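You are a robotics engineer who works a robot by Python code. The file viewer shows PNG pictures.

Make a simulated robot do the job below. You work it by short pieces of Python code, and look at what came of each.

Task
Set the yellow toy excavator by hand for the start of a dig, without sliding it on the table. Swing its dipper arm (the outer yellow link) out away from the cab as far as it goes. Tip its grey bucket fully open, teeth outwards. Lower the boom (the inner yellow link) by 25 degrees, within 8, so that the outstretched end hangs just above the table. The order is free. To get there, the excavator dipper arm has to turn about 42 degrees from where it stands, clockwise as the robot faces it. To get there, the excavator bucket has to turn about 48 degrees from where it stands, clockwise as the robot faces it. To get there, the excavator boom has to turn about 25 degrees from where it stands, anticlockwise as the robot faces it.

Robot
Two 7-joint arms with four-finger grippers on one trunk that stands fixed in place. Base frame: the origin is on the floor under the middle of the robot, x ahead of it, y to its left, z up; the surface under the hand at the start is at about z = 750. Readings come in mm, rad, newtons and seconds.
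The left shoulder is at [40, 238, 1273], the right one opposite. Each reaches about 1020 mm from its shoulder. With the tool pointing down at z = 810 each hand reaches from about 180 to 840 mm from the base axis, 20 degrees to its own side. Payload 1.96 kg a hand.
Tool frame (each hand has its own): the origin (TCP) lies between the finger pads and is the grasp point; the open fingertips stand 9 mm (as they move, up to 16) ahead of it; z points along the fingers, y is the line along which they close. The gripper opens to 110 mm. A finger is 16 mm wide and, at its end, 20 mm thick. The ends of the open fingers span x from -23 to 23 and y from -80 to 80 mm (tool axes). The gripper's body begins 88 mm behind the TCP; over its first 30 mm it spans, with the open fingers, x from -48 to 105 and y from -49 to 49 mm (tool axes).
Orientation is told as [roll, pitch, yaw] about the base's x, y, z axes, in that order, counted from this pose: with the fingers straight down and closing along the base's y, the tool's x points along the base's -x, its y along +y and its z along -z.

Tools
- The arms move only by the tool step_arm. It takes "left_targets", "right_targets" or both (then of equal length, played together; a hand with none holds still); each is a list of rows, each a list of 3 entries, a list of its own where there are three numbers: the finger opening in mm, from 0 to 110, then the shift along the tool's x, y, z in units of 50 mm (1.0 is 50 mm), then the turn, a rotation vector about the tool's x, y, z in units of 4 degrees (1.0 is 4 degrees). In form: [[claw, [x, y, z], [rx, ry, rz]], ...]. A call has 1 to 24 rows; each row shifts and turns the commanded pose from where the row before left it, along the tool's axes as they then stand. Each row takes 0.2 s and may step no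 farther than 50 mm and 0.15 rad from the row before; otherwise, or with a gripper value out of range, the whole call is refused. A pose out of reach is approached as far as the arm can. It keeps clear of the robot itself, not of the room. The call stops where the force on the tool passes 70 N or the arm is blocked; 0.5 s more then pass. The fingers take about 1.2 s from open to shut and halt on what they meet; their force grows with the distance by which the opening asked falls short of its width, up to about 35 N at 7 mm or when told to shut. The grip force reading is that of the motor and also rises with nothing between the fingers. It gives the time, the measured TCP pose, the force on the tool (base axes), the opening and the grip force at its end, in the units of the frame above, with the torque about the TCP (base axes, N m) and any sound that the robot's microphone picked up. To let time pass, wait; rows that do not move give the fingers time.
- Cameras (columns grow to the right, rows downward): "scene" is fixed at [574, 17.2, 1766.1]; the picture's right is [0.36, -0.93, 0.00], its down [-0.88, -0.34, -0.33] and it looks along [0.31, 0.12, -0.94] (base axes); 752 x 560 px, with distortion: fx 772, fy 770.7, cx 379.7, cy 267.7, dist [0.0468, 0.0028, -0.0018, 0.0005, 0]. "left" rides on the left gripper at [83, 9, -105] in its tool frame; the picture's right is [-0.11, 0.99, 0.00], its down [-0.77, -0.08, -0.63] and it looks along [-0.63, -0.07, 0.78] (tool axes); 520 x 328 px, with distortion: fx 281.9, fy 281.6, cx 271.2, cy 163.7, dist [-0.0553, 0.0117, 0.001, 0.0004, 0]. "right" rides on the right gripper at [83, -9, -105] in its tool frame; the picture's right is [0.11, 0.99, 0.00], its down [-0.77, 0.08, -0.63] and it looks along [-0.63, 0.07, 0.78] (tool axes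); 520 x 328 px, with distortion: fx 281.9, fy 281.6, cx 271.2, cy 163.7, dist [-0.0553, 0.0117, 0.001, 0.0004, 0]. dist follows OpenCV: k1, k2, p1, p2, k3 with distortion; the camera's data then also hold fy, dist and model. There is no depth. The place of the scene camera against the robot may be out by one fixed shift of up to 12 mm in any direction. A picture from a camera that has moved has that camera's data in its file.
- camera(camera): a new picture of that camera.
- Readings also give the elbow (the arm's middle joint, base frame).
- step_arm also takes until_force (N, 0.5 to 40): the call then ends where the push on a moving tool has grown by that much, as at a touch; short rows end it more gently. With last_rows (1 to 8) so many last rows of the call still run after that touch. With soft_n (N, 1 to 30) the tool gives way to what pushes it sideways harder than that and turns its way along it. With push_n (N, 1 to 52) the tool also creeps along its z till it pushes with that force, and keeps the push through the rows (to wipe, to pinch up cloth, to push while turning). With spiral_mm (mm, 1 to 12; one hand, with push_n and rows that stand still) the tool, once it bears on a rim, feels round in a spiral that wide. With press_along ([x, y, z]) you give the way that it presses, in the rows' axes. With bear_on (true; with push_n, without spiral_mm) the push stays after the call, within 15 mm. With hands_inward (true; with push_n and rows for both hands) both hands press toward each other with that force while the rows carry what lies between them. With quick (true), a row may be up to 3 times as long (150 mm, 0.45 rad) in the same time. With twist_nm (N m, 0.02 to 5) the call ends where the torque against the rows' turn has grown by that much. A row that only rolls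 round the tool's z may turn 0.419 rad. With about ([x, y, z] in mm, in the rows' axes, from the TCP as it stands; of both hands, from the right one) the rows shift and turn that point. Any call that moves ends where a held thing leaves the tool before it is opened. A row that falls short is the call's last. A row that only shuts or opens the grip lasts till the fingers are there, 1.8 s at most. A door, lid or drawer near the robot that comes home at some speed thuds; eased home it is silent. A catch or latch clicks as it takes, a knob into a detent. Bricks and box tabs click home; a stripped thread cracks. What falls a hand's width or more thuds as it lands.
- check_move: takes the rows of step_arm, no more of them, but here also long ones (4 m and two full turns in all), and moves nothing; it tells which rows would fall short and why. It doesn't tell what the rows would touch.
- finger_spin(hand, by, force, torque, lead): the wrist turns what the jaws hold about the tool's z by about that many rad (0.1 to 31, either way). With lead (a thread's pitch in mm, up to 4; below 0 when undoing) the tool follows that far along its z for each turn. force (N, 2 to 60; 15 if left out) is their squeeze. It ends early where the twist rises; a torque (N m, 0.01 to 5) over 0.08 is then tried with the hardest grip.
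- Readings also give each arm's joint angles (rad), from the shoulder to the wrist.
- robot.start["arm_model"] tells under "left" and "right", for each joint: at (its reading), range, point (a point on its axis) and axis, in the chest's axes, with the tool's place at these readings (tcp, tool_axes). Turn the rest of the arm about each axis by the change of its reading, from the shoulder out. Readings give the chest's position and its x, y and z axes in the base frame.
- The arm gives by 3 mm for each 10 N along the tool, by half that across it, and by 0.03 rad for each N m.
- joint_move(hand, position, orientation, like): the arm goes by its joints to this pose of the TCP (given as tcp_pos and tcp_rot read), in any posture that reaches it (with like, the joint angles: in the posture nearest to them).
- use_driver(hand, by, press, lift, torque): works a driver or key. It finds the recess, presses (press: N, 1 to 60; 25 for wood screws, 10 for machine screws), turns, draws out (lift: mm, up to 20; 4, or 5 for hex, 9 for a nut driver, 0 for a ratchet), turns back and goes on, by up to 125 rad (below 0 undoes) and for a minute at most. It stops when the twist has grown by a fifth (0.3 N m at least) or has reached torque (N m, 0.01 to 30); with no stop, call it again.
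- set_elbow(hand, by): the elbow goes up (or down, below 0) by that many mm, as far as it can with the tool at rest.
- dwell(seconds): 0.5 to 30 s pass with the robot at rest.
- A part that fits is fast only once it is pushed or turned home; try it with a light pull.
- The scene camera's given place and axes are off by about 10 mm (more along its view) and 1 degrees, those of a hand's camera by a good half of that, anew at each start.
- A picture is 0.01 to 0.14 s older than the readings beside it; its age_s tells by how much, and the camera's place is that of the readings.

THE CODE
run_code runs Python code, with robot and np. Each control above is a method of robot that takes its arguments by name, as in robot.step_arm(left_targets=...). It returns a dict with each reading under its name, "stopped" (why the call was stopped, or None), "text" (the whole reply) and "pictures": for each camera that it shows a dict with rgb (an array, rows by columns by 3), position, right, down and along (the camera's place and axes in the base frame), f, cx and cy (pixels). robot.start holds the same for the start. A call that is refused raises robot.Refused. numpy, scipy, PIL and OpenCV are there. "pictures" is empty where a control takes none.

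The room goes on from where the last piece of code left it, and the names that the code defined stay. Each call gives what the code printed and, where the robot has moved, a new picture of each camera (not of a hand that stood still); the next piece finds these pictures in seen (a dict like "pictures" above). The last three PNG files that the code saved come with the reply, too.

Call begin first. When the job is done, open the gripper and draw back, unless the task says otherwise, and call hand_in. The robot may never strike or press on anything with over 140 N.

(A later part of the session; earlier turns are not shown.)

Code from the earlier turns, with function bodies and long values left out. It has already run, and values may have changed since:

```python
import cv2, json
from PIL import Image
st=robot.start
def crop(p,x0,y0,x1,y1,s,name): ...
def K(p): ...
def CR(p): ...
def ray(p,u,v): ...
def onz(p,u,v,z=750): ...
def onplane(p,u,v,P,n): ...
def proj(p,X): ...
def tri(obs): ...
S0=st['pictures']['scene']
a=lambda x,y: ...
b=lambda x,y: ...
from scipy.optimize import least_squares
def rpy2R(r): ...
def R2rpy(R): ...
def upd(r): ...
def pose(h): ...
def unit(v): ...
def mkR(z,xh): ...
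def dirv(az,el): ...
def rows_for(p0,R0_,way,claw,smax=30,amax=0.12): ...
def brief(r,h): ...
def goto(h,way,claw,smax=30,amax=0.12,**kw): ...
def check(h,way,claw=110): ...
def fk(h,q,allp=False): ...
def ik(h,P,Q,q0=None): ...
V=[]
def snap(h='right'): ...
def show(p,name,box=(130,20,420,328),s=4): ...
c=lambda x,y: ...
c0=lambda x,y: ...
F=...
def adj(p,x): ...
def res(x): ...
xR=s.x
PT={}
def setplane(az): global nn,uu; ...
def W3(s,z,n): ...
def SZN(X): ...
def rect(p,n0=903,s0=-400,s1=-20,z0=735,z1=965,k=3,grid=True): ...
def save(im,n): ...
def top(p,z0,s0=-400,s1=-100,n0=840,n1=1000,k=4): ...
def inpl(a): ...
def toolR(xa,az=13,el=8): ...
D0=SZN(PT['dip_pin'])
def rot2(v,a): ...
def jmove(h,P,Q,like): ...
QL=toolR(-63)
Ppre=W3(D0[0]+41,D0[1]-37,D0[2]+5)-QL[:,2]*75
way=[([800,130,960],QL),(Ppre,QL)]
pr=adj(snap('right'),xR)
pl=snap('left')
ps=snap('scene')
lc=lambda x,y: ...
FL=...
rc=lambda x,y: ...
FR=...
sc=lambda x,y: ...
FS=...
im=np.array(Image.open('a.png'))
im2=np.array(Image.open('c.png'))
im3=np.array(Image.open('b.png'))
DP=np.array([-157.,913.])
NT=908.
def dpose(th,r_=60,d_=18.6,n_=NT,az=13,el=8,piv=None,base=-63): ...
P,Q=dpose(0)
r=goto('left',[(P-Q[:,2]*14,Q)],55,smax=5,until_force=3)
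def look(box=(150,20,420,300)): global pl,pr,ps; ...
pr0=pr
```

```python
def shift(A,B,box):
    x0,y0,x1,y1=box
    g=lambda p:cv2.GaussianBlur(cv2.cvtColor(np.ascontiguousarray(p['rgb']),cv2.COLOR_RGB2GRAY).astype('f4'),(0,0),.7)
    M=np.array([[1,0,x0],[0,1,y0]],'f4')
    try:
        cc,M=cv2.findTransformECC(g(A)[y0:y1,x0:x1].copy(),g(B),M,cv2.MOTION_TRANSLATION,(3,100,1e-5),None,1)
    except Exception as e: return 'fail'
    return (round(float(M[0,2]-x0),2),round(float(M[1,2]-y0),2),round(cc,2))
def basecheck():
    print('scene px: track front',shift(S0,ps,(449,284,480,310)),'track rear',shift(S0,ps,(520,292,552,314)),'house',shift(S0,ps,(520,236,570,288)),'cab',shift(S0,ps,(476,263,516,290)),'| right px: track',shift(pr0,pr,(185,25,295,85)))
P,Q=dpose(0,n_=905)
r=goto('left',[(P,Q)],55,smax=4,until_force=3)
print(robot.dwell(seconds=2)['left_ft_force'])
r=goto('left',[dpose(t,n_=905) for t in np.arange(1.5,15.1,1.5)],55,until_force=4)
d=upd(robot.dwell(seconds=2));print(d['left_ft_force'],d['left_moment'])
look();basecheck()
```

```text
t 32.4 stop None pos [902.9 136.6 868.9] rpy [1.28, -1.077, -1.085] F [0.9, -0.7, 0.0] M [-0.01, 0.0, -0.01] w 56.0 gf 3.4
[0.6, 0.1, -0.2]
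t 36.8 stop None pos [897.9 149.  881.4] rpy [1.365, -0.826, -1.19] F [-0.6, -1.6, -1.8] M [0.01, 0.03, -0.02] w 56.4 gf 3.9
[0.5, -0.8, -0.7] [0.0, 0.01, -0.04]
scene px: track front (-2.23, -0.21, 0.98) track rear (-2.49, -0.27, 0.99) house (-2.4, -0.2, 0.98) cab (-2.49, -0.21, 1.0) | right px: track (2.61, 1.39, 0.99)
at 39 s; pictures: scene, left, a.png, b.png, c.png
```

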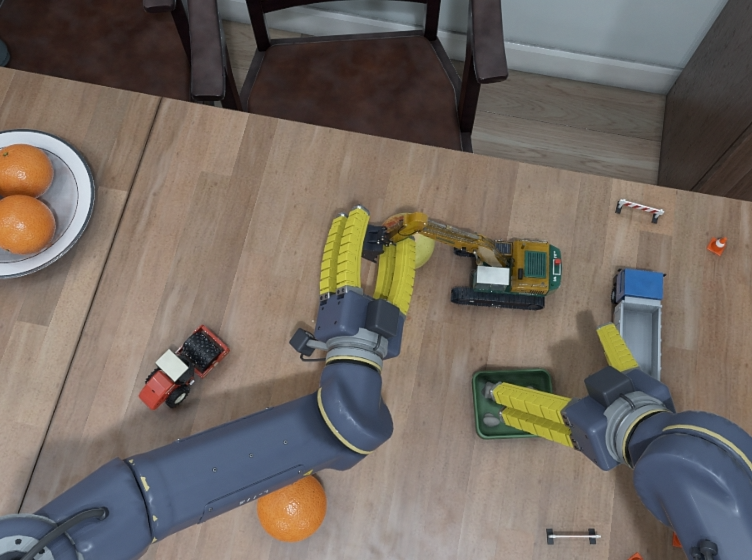

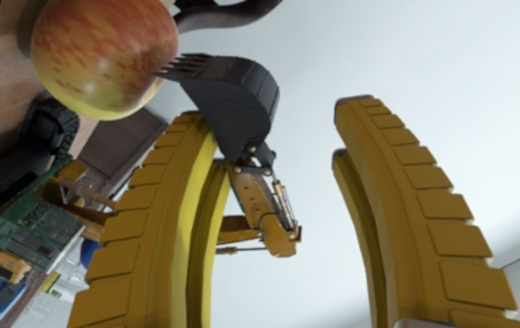

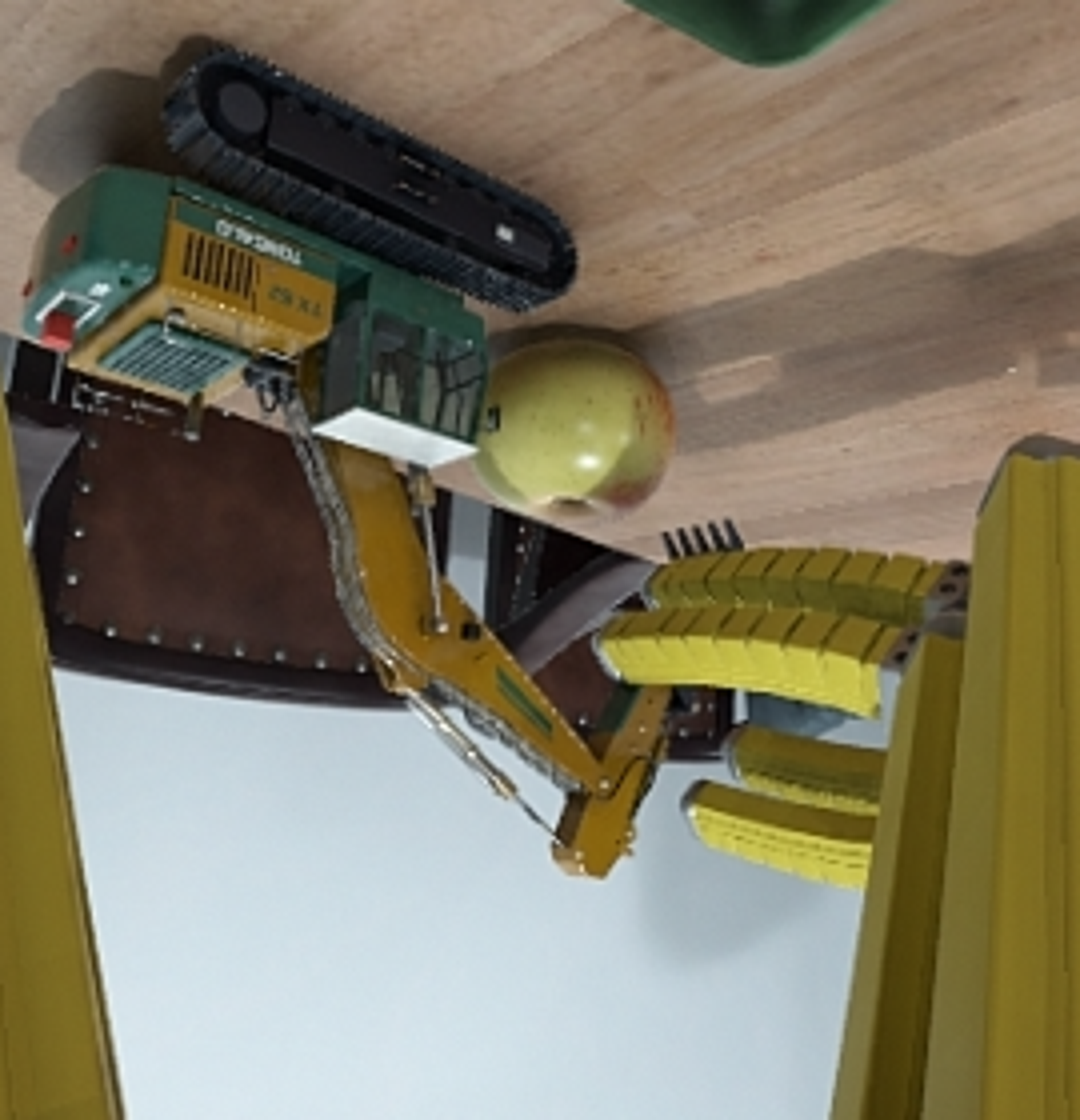

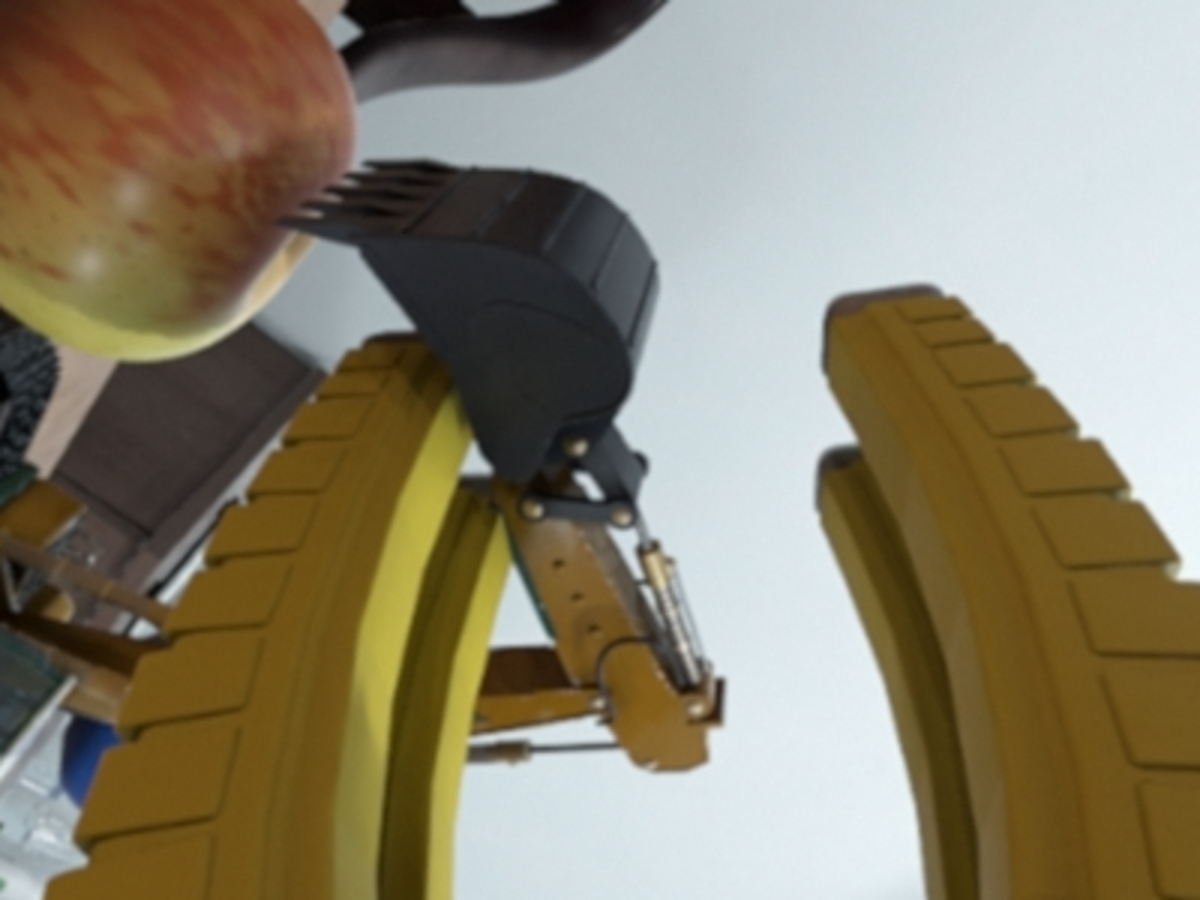

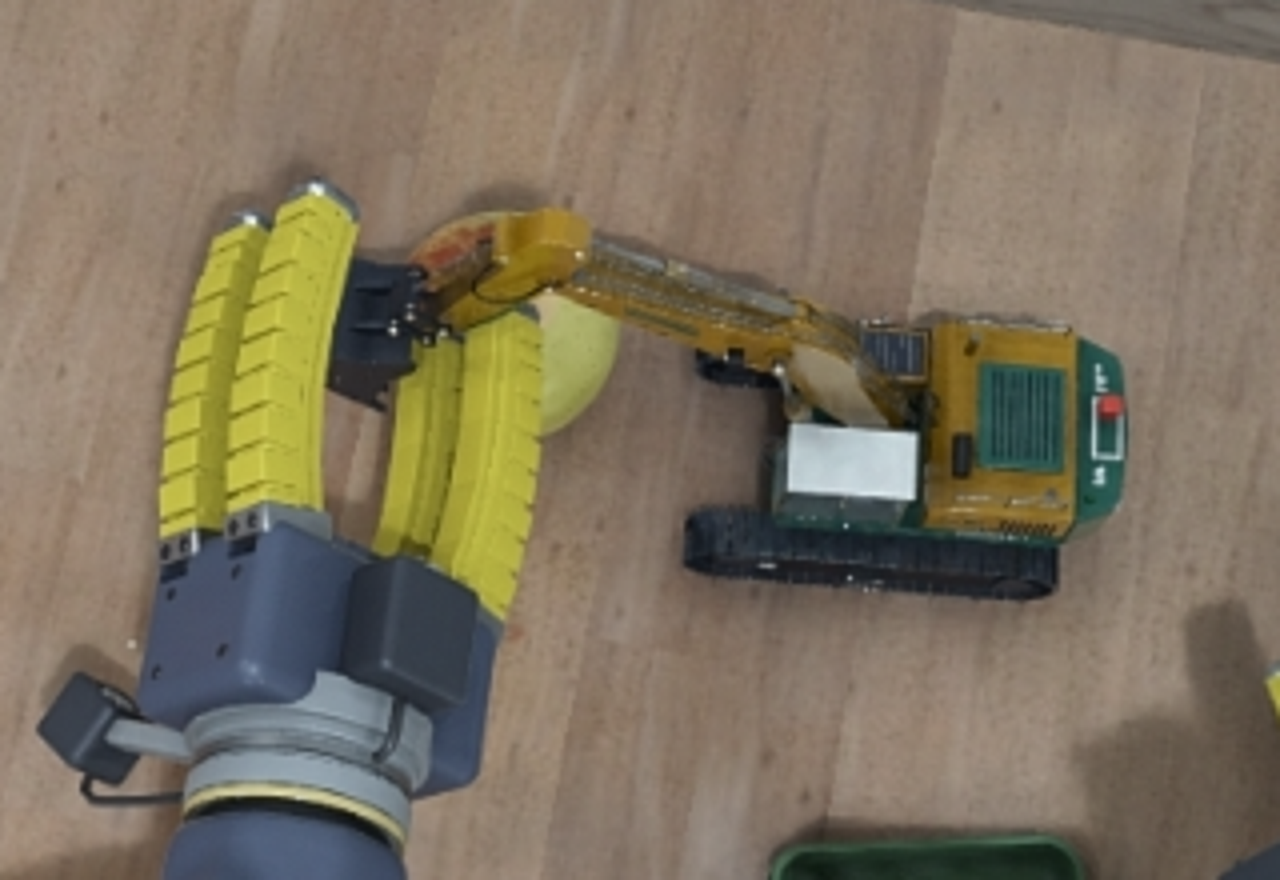

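```python
pl_push=pl
P,Q=dpose(8,n_=905)
r=goto('left',[(P,Q)],55,smax=3,amax=.03)
look();basecheck()
save(rect(pr,n0=907,s0=-300,s1=-60,z0=780,z1=960,k=4),'c.png')
print(len(V))
```

```text
t 40.2 stop None pos [900.9 143.8 872.5] rpy [1.333, -0.941, -1.148] F [0.1, 0.2, -0.1] M [0.0, 0.01, 0.01] w 55.8 gf 2.9
scene px: track front (-2.2, -0.18, 0.98) track rear (-2.5, -0.3, 0.99) house (-2.4, -0.22, 0.98) cab (-2.51, -0.18, 1.0) | right px: track (2.59, 1.27, 0.99)
16
at 40 s; pictures: scene, left, a.png, b.png, c.png
```

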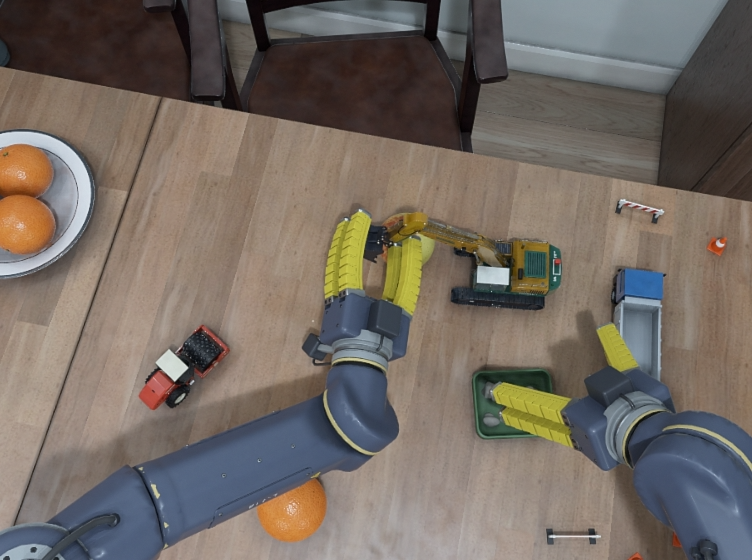

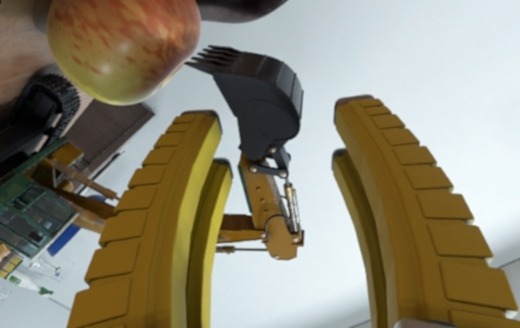

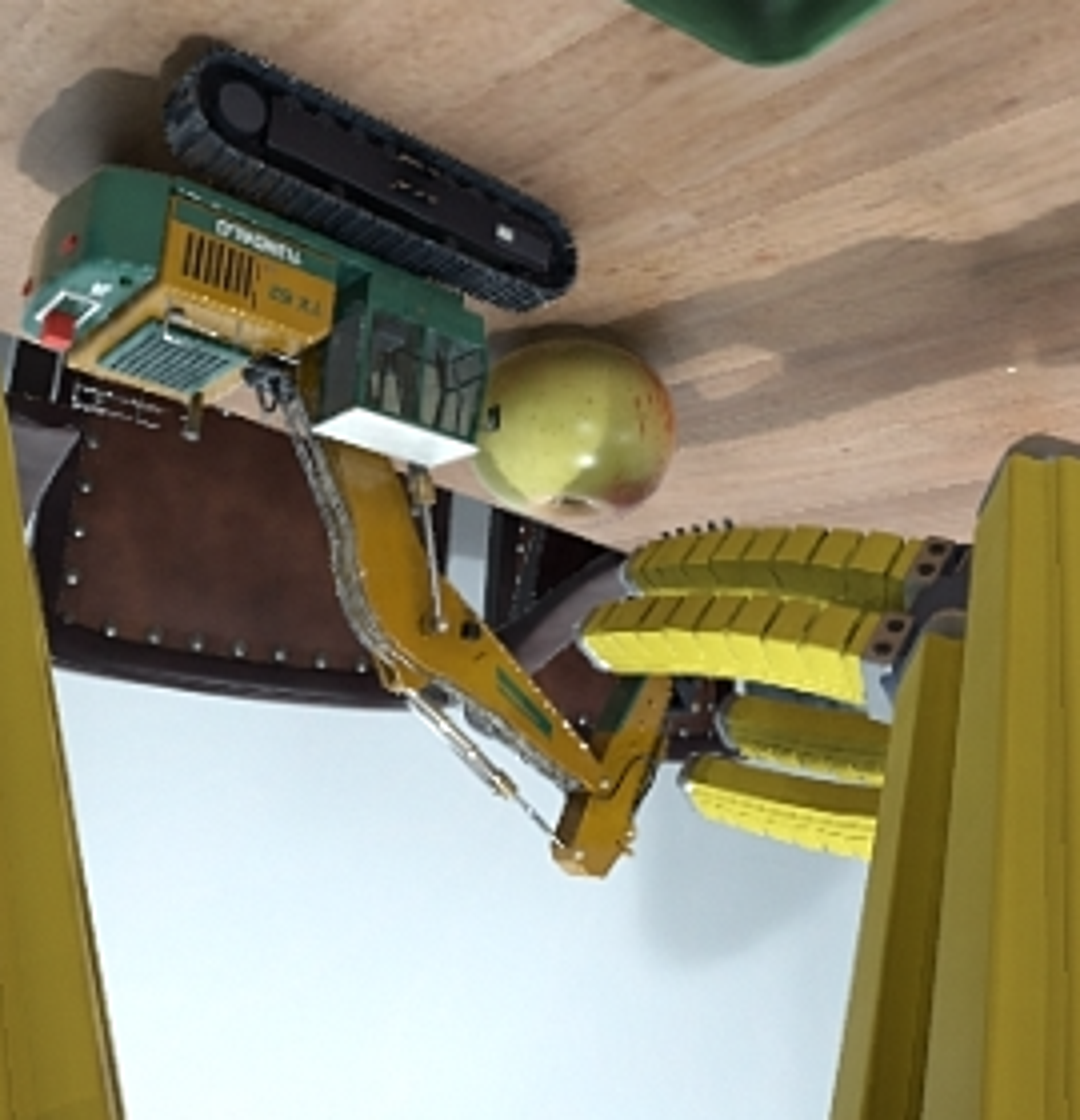

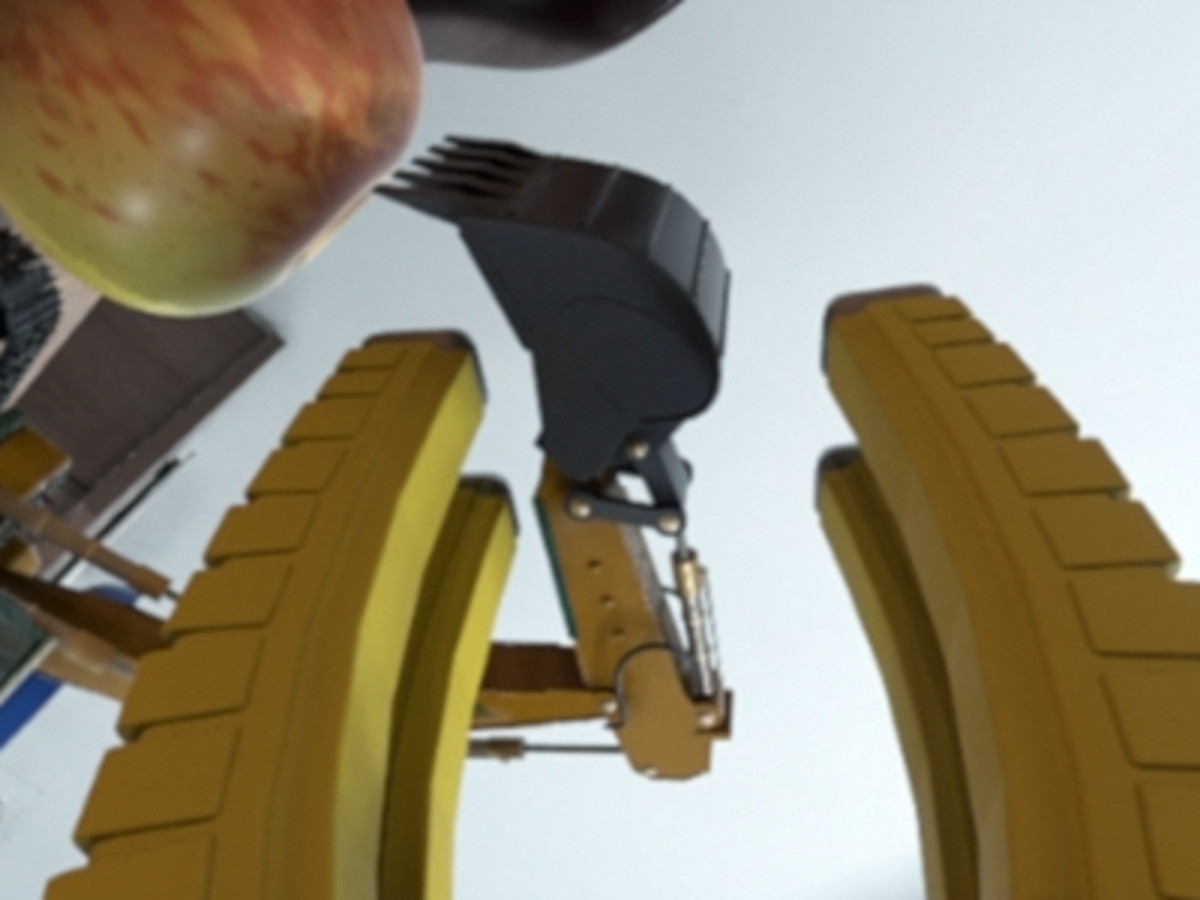

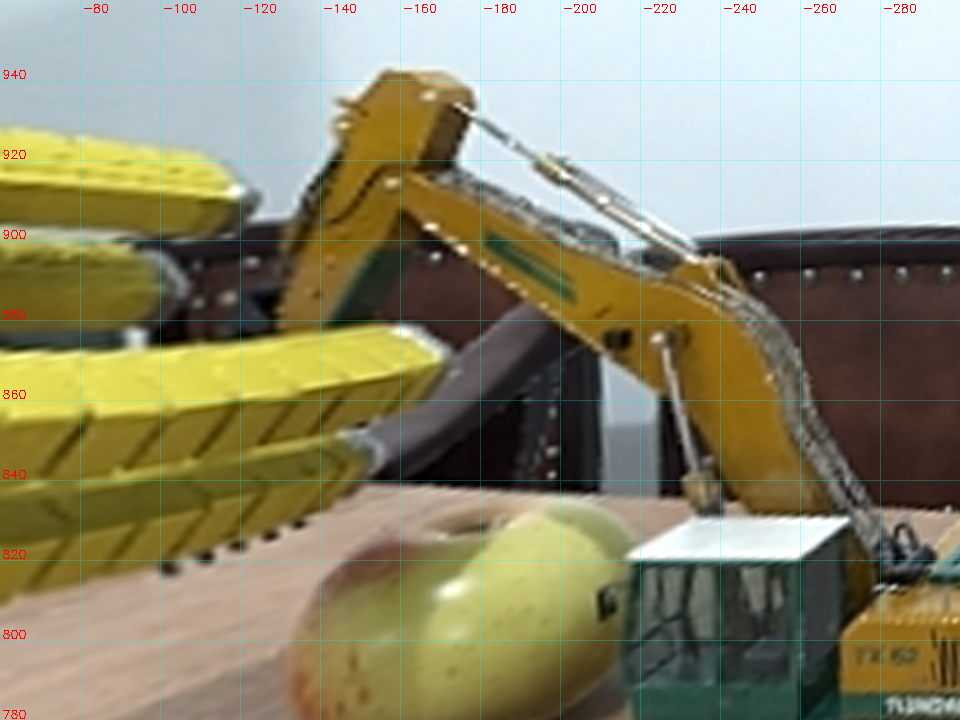

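```python
L1={'dip_pin':lc(597,681),'link_pin':lc(590,482),'buck_pin2':lc(650,431),'rod_pin':lc(673,500),'dip_tail':lc(631,745),'tooth_near':lc(432,170)}
obs=[]
for k,o in F.items():
    if k in('apple','stem'): continue
    for i in range(4): obs.append((k,'R',V[i],o[i],.5))
for k,o in FR.items(): obs.append((k,'R',V[4],o,.5))
for k,o in FL.items(): obs.append((k,'L',V[5],o,.6))
for k,o in L1.items(): obs.append((k,'L',V[8],o,.6))
for k,o in FS.items(): obs.append((k,'S',V[6],o,.6))
names=[k for k in F if k not in('apple','stem')]
# fingertip inner corners in left camera (tool frame), opening 56
def toolcam(h):
    p=st['pictures'][h];P=np.array(st[h+'_tcp_pos']);R=rpy2R(st[h+'_tcp_rot']);q=dict(p)
    q['position']=R.T@(p['position']-P);q['right'],q['down'],q['along']=(R.T@CR(p)).T;return q
TL=toolcam('left');TR=toolcam('right')
tipsL=[((23,-28,14),lc(470,333)),((23,28,14),lc(830,295)),((7,-28,14),lc(486,398)),((7,28,14),lc(825,368)),((-7,-28,14),lc(506,480)),((-7,28,14),lc(821,452)),((-23,-28,14),lc(518,534)),((-23,28,14),lc(817,505))]
def unpack(x): return x[:6],x[6:12],x[12:18],x[18:20],x[20:20+6*8].reshape(8,6),x[68:].reshape(-1,3)
vid={id(V[i]):j for j,i in enumerate((0,1,2,3,4,5,8,6))}
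def res2(x):
    a_,b_,c_,t_,pv,X=unpack(x);out=[]
    for k,cam,p,o,sg in obs:
        m={'R':a_,'L':b_,'S':c_}[cam]+pv[vid[id(p)]]
        out+=list((proj(adj(p,m),X[names.index(k)])[0]-o)/sg)
    for (tx,ty,tz),o in tipsL: out+=list((proj(adj(TL,b_),[tx,np.sign(ty)*(28+t_[0]),tz+t_[1]])[0]-o)/2.5)
    return np.r_[out,a_[:3]/.008,a_[3:]/4,b_[:3]/.008,b_[3:]/4,c_[:3]/.015,c_[3:]/10,t_/2,(pv[:,:3]/.001).ravel(),(pv[:,3:]/.5).ravel()]
x0=np.r_[np.zeros(68),np.array([PT[k] for k in names]).ravel()]
s=least_squares(res2,x0,x_scale='jac');a_,b_,c_,t_,pv,X=unpack(s.x);print(s.cost,len(s.fun))
for m in(a_,b_,c_): print(np.degrees(m[:3]).round(2).tolist(),m[3:])
print(t_)
cov=np.linalg.inv(s.jac.T@s.jac);print('sd',np.sqrt(np.diag(cov))[68:71])
for k,Xk in zip(names,X): print(k,SZN(Xk))
```

```text
51.45746828015104 212
[-0.57, 0.03, -0.0] [-2.7 -3.6 -8.3]
[0.17, -0.11, -0.17] [-6.   2.1 -4.4]
[-0.89, -0.07, 1.71] [  6.8 -15.3  26.9]
[1.1 0.2]
sd [1.  0.8 1.1]
dip_pin [-157.7  910.1  906.3]
buck_pin [-126.1  858.4  905.8]
link_pin [-129.8  867.4  905.6]
buck_pin2 [-114.9  863.8  905.9]
rod_pin [-118.9  878.2  905.2]
dip_tail [-163.8  932.6  908. ]
boom_cyl [-229.3  871.2  901.4]
lamp [-216.5  870.1  904.7]
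tooth_near [-116.6  809.9  899.2]
sticker [-238.8  764.1  871.8]
at 40 s; pictures: none, as the robot has not moved
```

```python
xR,xL,xS=a_.copy(),b_.copy(),c_.copy()
PT0={k:SZN(Xk) for k,Xk in zip(names,X)}
Xf,e=tri([(adj(V[3],xR),*c(760,464)),(adj(V[4],xR),*rc(645,521)),(adj(V[8],xL),*lc(492,128)),(adj(V[1],xR),*c(762,462))]);print('far tooth',SZN(Xf),e)
Xa,e=tri([(adj(V[i],xR),*F['stem'][i]) for i in range(4)]);print('stem',SZN(Xa))
def meas(p,pts):
    out={k:SZN(onplane(p,*o,nn*PT0[k][2],nn))[:2] for k,o in pts.items()}
    for k,v in out.items(): print('  ',k,v,'moved',v-PT0[k][:2])
    def ang(a,b,nm):
        if a in out and b in out:
            d=out[b]-out[a];d0=PT0[b][:2]-PT0[a][:2]
            print('  ',nm,a,b,'turn %.1f len %.1f (%.1f)'%((np.degrees(np.arctan2(d[1],d[0])-np.arctan2(d0[1],d0[0]))+180)%360-180,np.linalg.norm(d),np.linalg.norm(d0)))
    ang('boom_cyl','dip_pin','BOOM');ang('dip_pin','link_pin','DIPPER');ang('dip_tail','link_pin','DIPPER');ang('dip_pin','buck_pin','DIPPER');ang('buck_pin','tooth_near','BUCKET');ang('buck_pin2','tooth_near','BUCKET')
    return out
o=meas(adj(V[14],xL),{'dip_pin':lc(609,707),'link_pin':lc(579,507),'rod_pin':lc(670,521),'buck_pin2':lc(638,450),'dip_tail':lc(650,772),'tooth_near':lc(374,189)})
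save(rect(adj(V[1],xR),n0=907,s0=-210,s1=-70,z0=800,z1=950,k=7),'a.png')
save(rect(adj(V[8],xL),n0=907,s0=-210,s1=-70,z0=800,z1=950,k=7),'b.png')
```

```text
far tooth [-116.4  809.6  929.5] [array([-0.6, -0.3]), array([ 0.1, -0.2]), array([-0.2,  0.5]), array([0.8, 0.6])]
stem [-142.7  806.4  943.1]
   dip_pin [-155.3  910.3] moved [2.4 0.3]
   link_pin [-125.2  869.7] moved [4.7 2.3]
   rod_pin [-114.3  880.8] moved [4.7 2.6]
   buck_pin2 [-109.7  867.3] moved [5.2 3.5]
   dip_tail [-163.4  932.4] moved [ 0.4 -0.2]
   tooth_near [-107.9  813.2] moved [8.7 3.3]
   DIPPER dip_pin link_pin turn 3.4 len 50.6 (51.0)
   DIPPER dip_tail link_pin turn 3.9 len 73.4 (73.5)
   BUCKET buck_pin2 tooth_near turn 3.7 len 54.2 (54.0)
at 40 s; pictures: a.png, b.png
```

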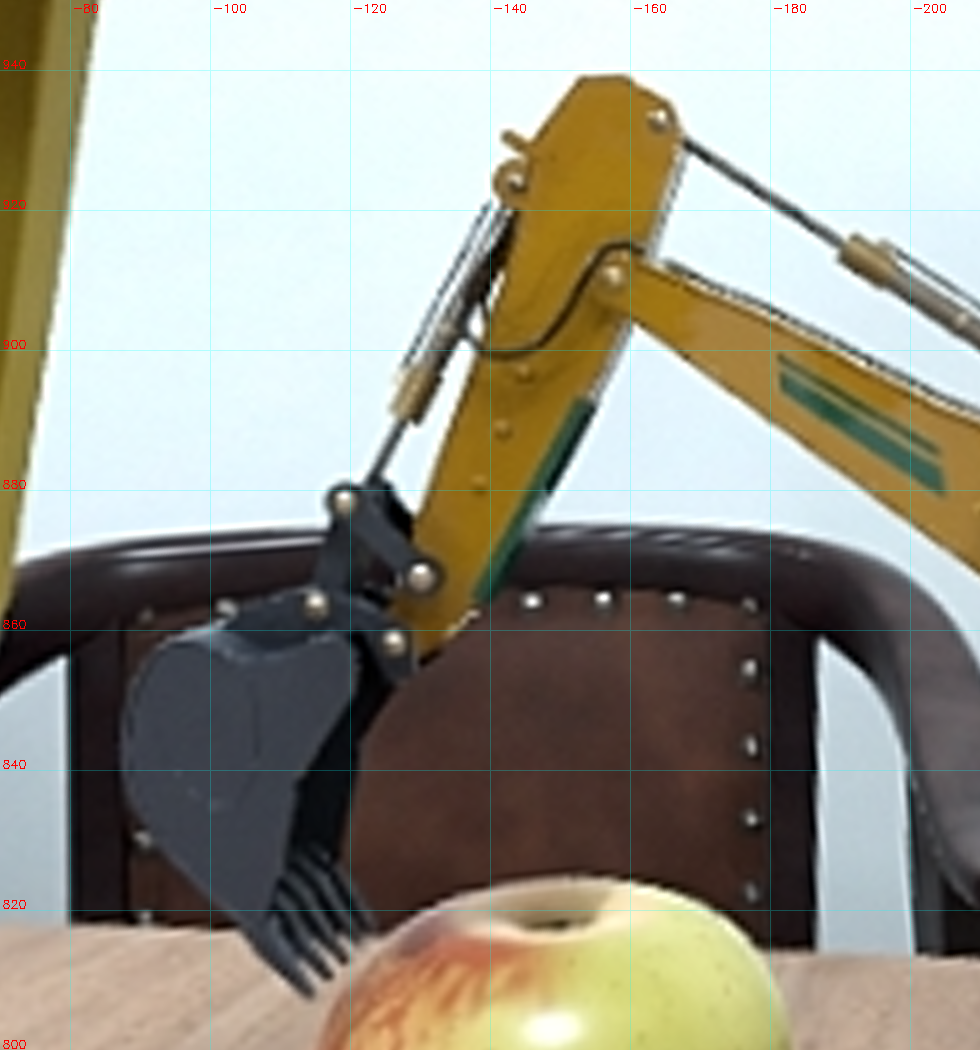

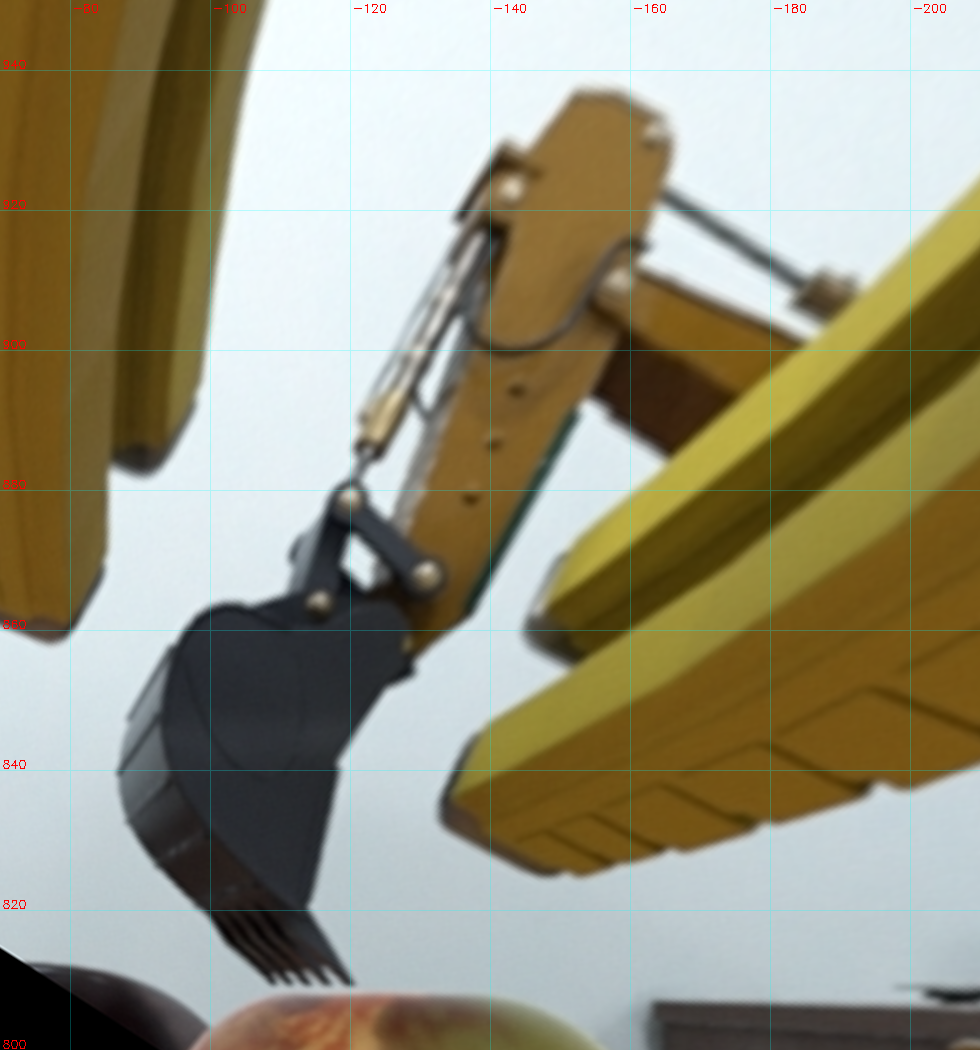

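```python
P,Q=pose('left')
r=goto('left',[(P-nn*45,Q)],56,smax=10)
DP=np.array([-155.2,910.2])
def gpose(th,r_=35,d_=12,n_=910,piv=None,base=-66): return dpose(th,r_,d_,n_,az=15.8,el=0,piv=piv,base=base)
check('left',[gpose(3.7,n_=860),gpose(3.7,n_=912),gpose(20,d_=6,n_=912),gpose(44,d_=6,n_=912)])
r=goto('left',[gpose(3.7,n_=860)],56,smax=10,amax=.05)
def hold(w,n=3,h='left',**kw):
    r=upd(robot.step_arm(**{h+'_targets':[[float(w),[0,0,0],[0,0,0]]]*n},**kw));brief(r,h);return r
hold(14,6)
def look(box=(150,20,420,300)):
    global pr,pl,ps
    pr=adj(snap('right'),xR);pl=adj(snap('left'),xL);ps=adj(snap('scene'),xS)
    show(pr,'a.png',box=box);crop(pl,60,0,460,300,3,'b.png');crop(ps,280,160,600,380,4,'c.png')
look()
P,Q=pose('left')
im=np.array(Image.open('a.png'));im2=np.array(Image.open('c.png'));im3=np.array(Image.open('b.png'))
for sx in(-23,23):
  for sy in(-7,7):
    for zt,col in((0,(255,0,0)),(10,(0,0,255))):
      pt=P+Q@np.array([sx,sy,zt])
      cv2.circle(im,tuple(((proj(pr,pt)[0]+.5-[150,20])*4).astype(int).tolist()),3,col,-1)
      cv2.circle(im2,tuple(((proj(ps,pt)[0]+.5-[280,160])*4).astype(int).tolist()),3,col,-1)
      cv2.circle(im3,tuple(((proj(pl,pt)[0]+.5-[60,0])*3).astype(int).tolist()),3,col,-1)
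save(im,'a.png');save(im2,'c.png');save(im3,'b.png');basecheck()
```

```text
t 41.7 stop None pos [856.5 130.  873.5] rpy [1.331, -0.941, -1.146] F [-0.7, -0.2, -0.2] M [0.0, -0.01, 0.03] w 55.8 gf 3.1
every row is in reach
t 43.1 stop None pos [862.1 112.5 885.2] rpy [1.57, -1.089, -1.302] F [0.2, -0.7, -0.6] M [0.01, -0.03, 0.01] w 55.8 gf 2.5
t 45.0 stop None pos [862.2 112.6 885.2] rpy [1.57, -1.089, -1.302] F [0.2, -1.0, -0.1] M [0.05, 0.03, 0.01] w 15.4 gf 5.3
scene px: track front (-2.17, -0.19, 0.98) track rear (-2.5, -0.29, 0.99) house (-2.41, -0.19, 0.98) cab (-2.51, -0.21, 1.0) | right px: track (2.6, 1.34, 0.99)
at 45 s; pictures: scene, left, a.png, c.png, b.png
```

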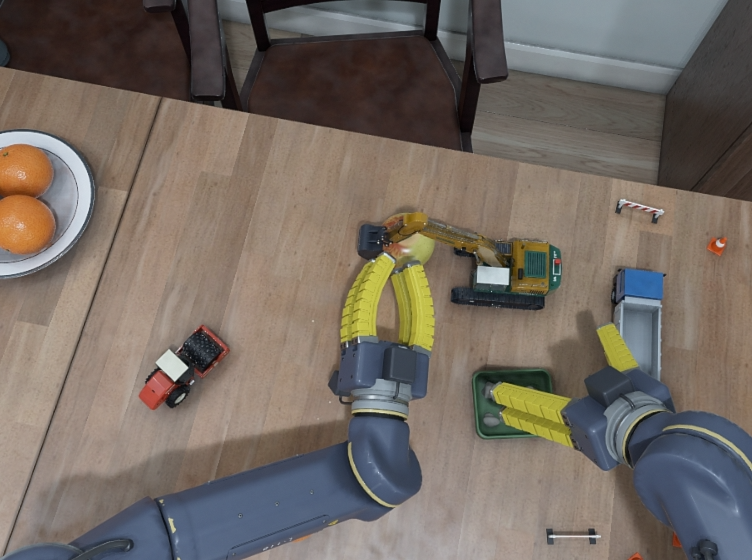

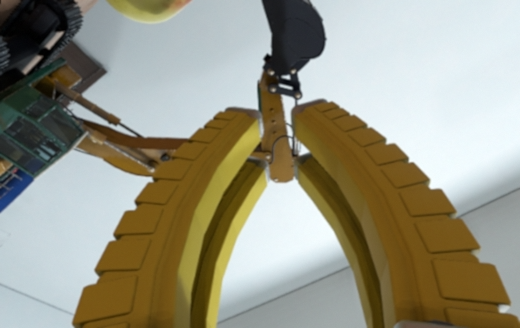

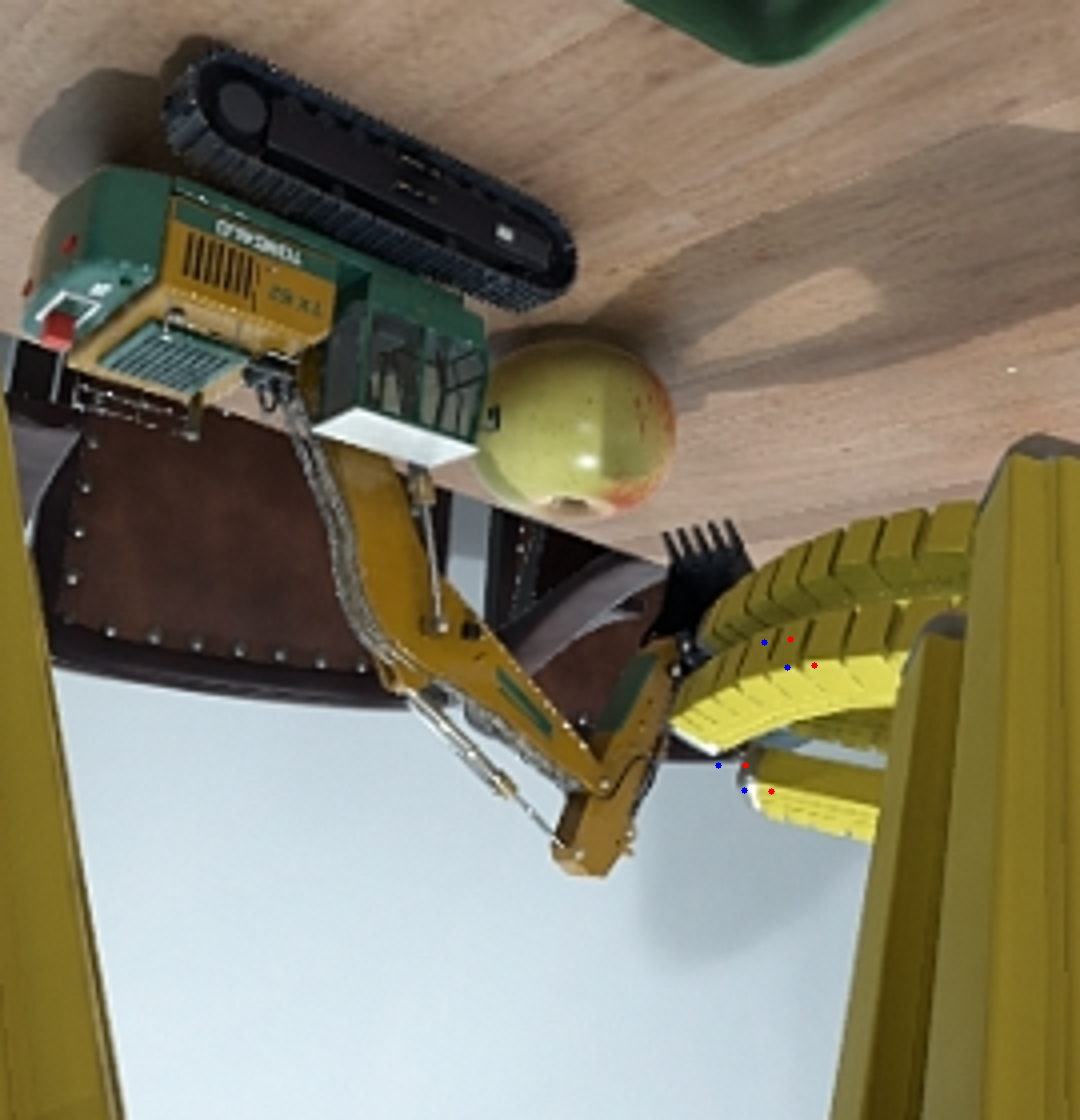

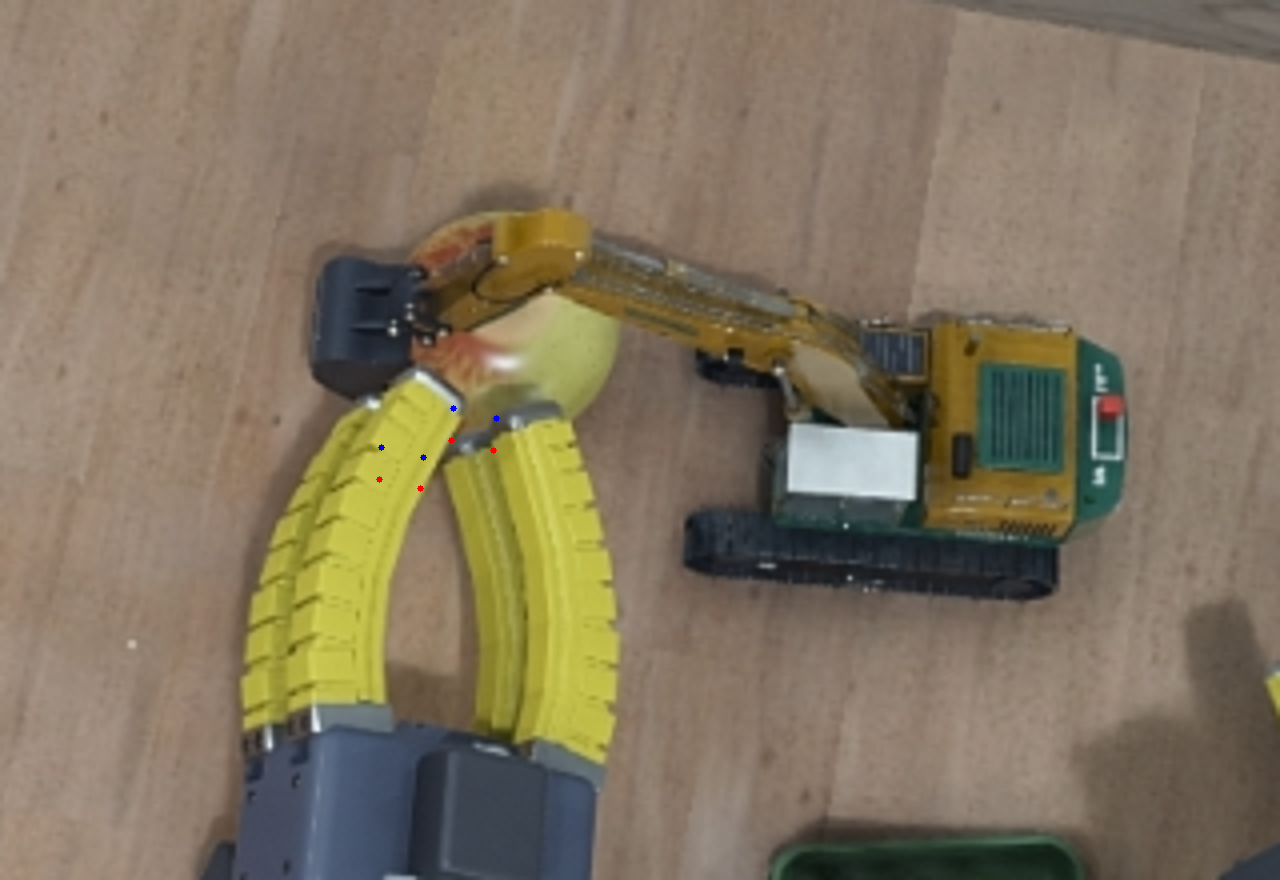

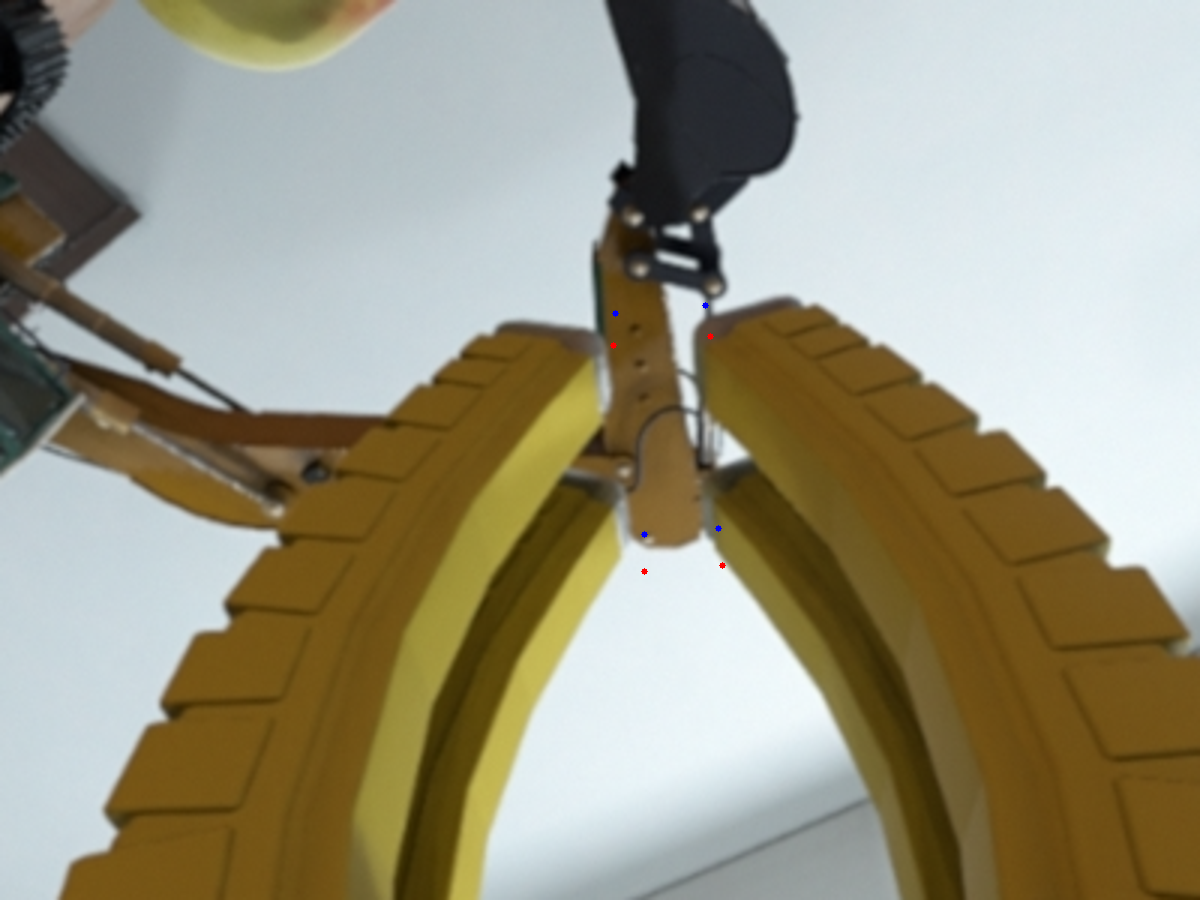

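```python
hold(38,5)
r=goto('left',[gpose(3.7,d_=12,n_=885)],38,smax=6)
r=goto('left',[gpose(3.7,d_=12,n_=908)],38,smax=4,until_force=2.5)
def where():
    P,Q=pose('left');v=SZN(P);xa=np.degrees(np.arctan2(Q[2,0],Q[:,0]@uu));print('TCP szn',v,'x angle %.1f'%xa,'r,d',rot2(v[:2]-DP,-xa),'y.n %.3f x.n %.3f'%(Q[:,1]@nn,Q[:,0]@nn))
where();look();basecheck()
```

```text
t 46.6 stop None pos [862.2 112.6 885.2] rpy [1.57, -1.089, -1.302] F [0.1, -0.3, -0.4] M [-0.02, -0.03, 0.0] w 38.8 gf 3.8
t 48.0 stop None pos [885.8 116.1 884.2] rpy [1.573, -1.088, -1.293] F [-0.3, -0.1, -0.4] M [0.0, 0.02, -0.02] w 38.8 gf 3.7
t 49.9 stop None pos [908.8 123.9 883.9] rpy [1.571, -1.089, -1.296] F [0.1, 0.1, 0.0] M [-0.02, -0.04, 0.02] w 38.8 gf 3.4
TCP szn [-128.2  883.9  908.2] x angle -62.4 r,d [35.8 11.7] y.n 0.001 x.n 0.000
scene px: track front (-2.19, -0.21, 0.98) track rear (-2.47, -0.28, 0.99) house (-2.39, -0.22, 0.98) cab (-2.5, -0.2, 1.0) | right px: track (2.55, 1.27, 0.99)
at 50 s; pictures: scene, left, a.png, b.png, c.png
```

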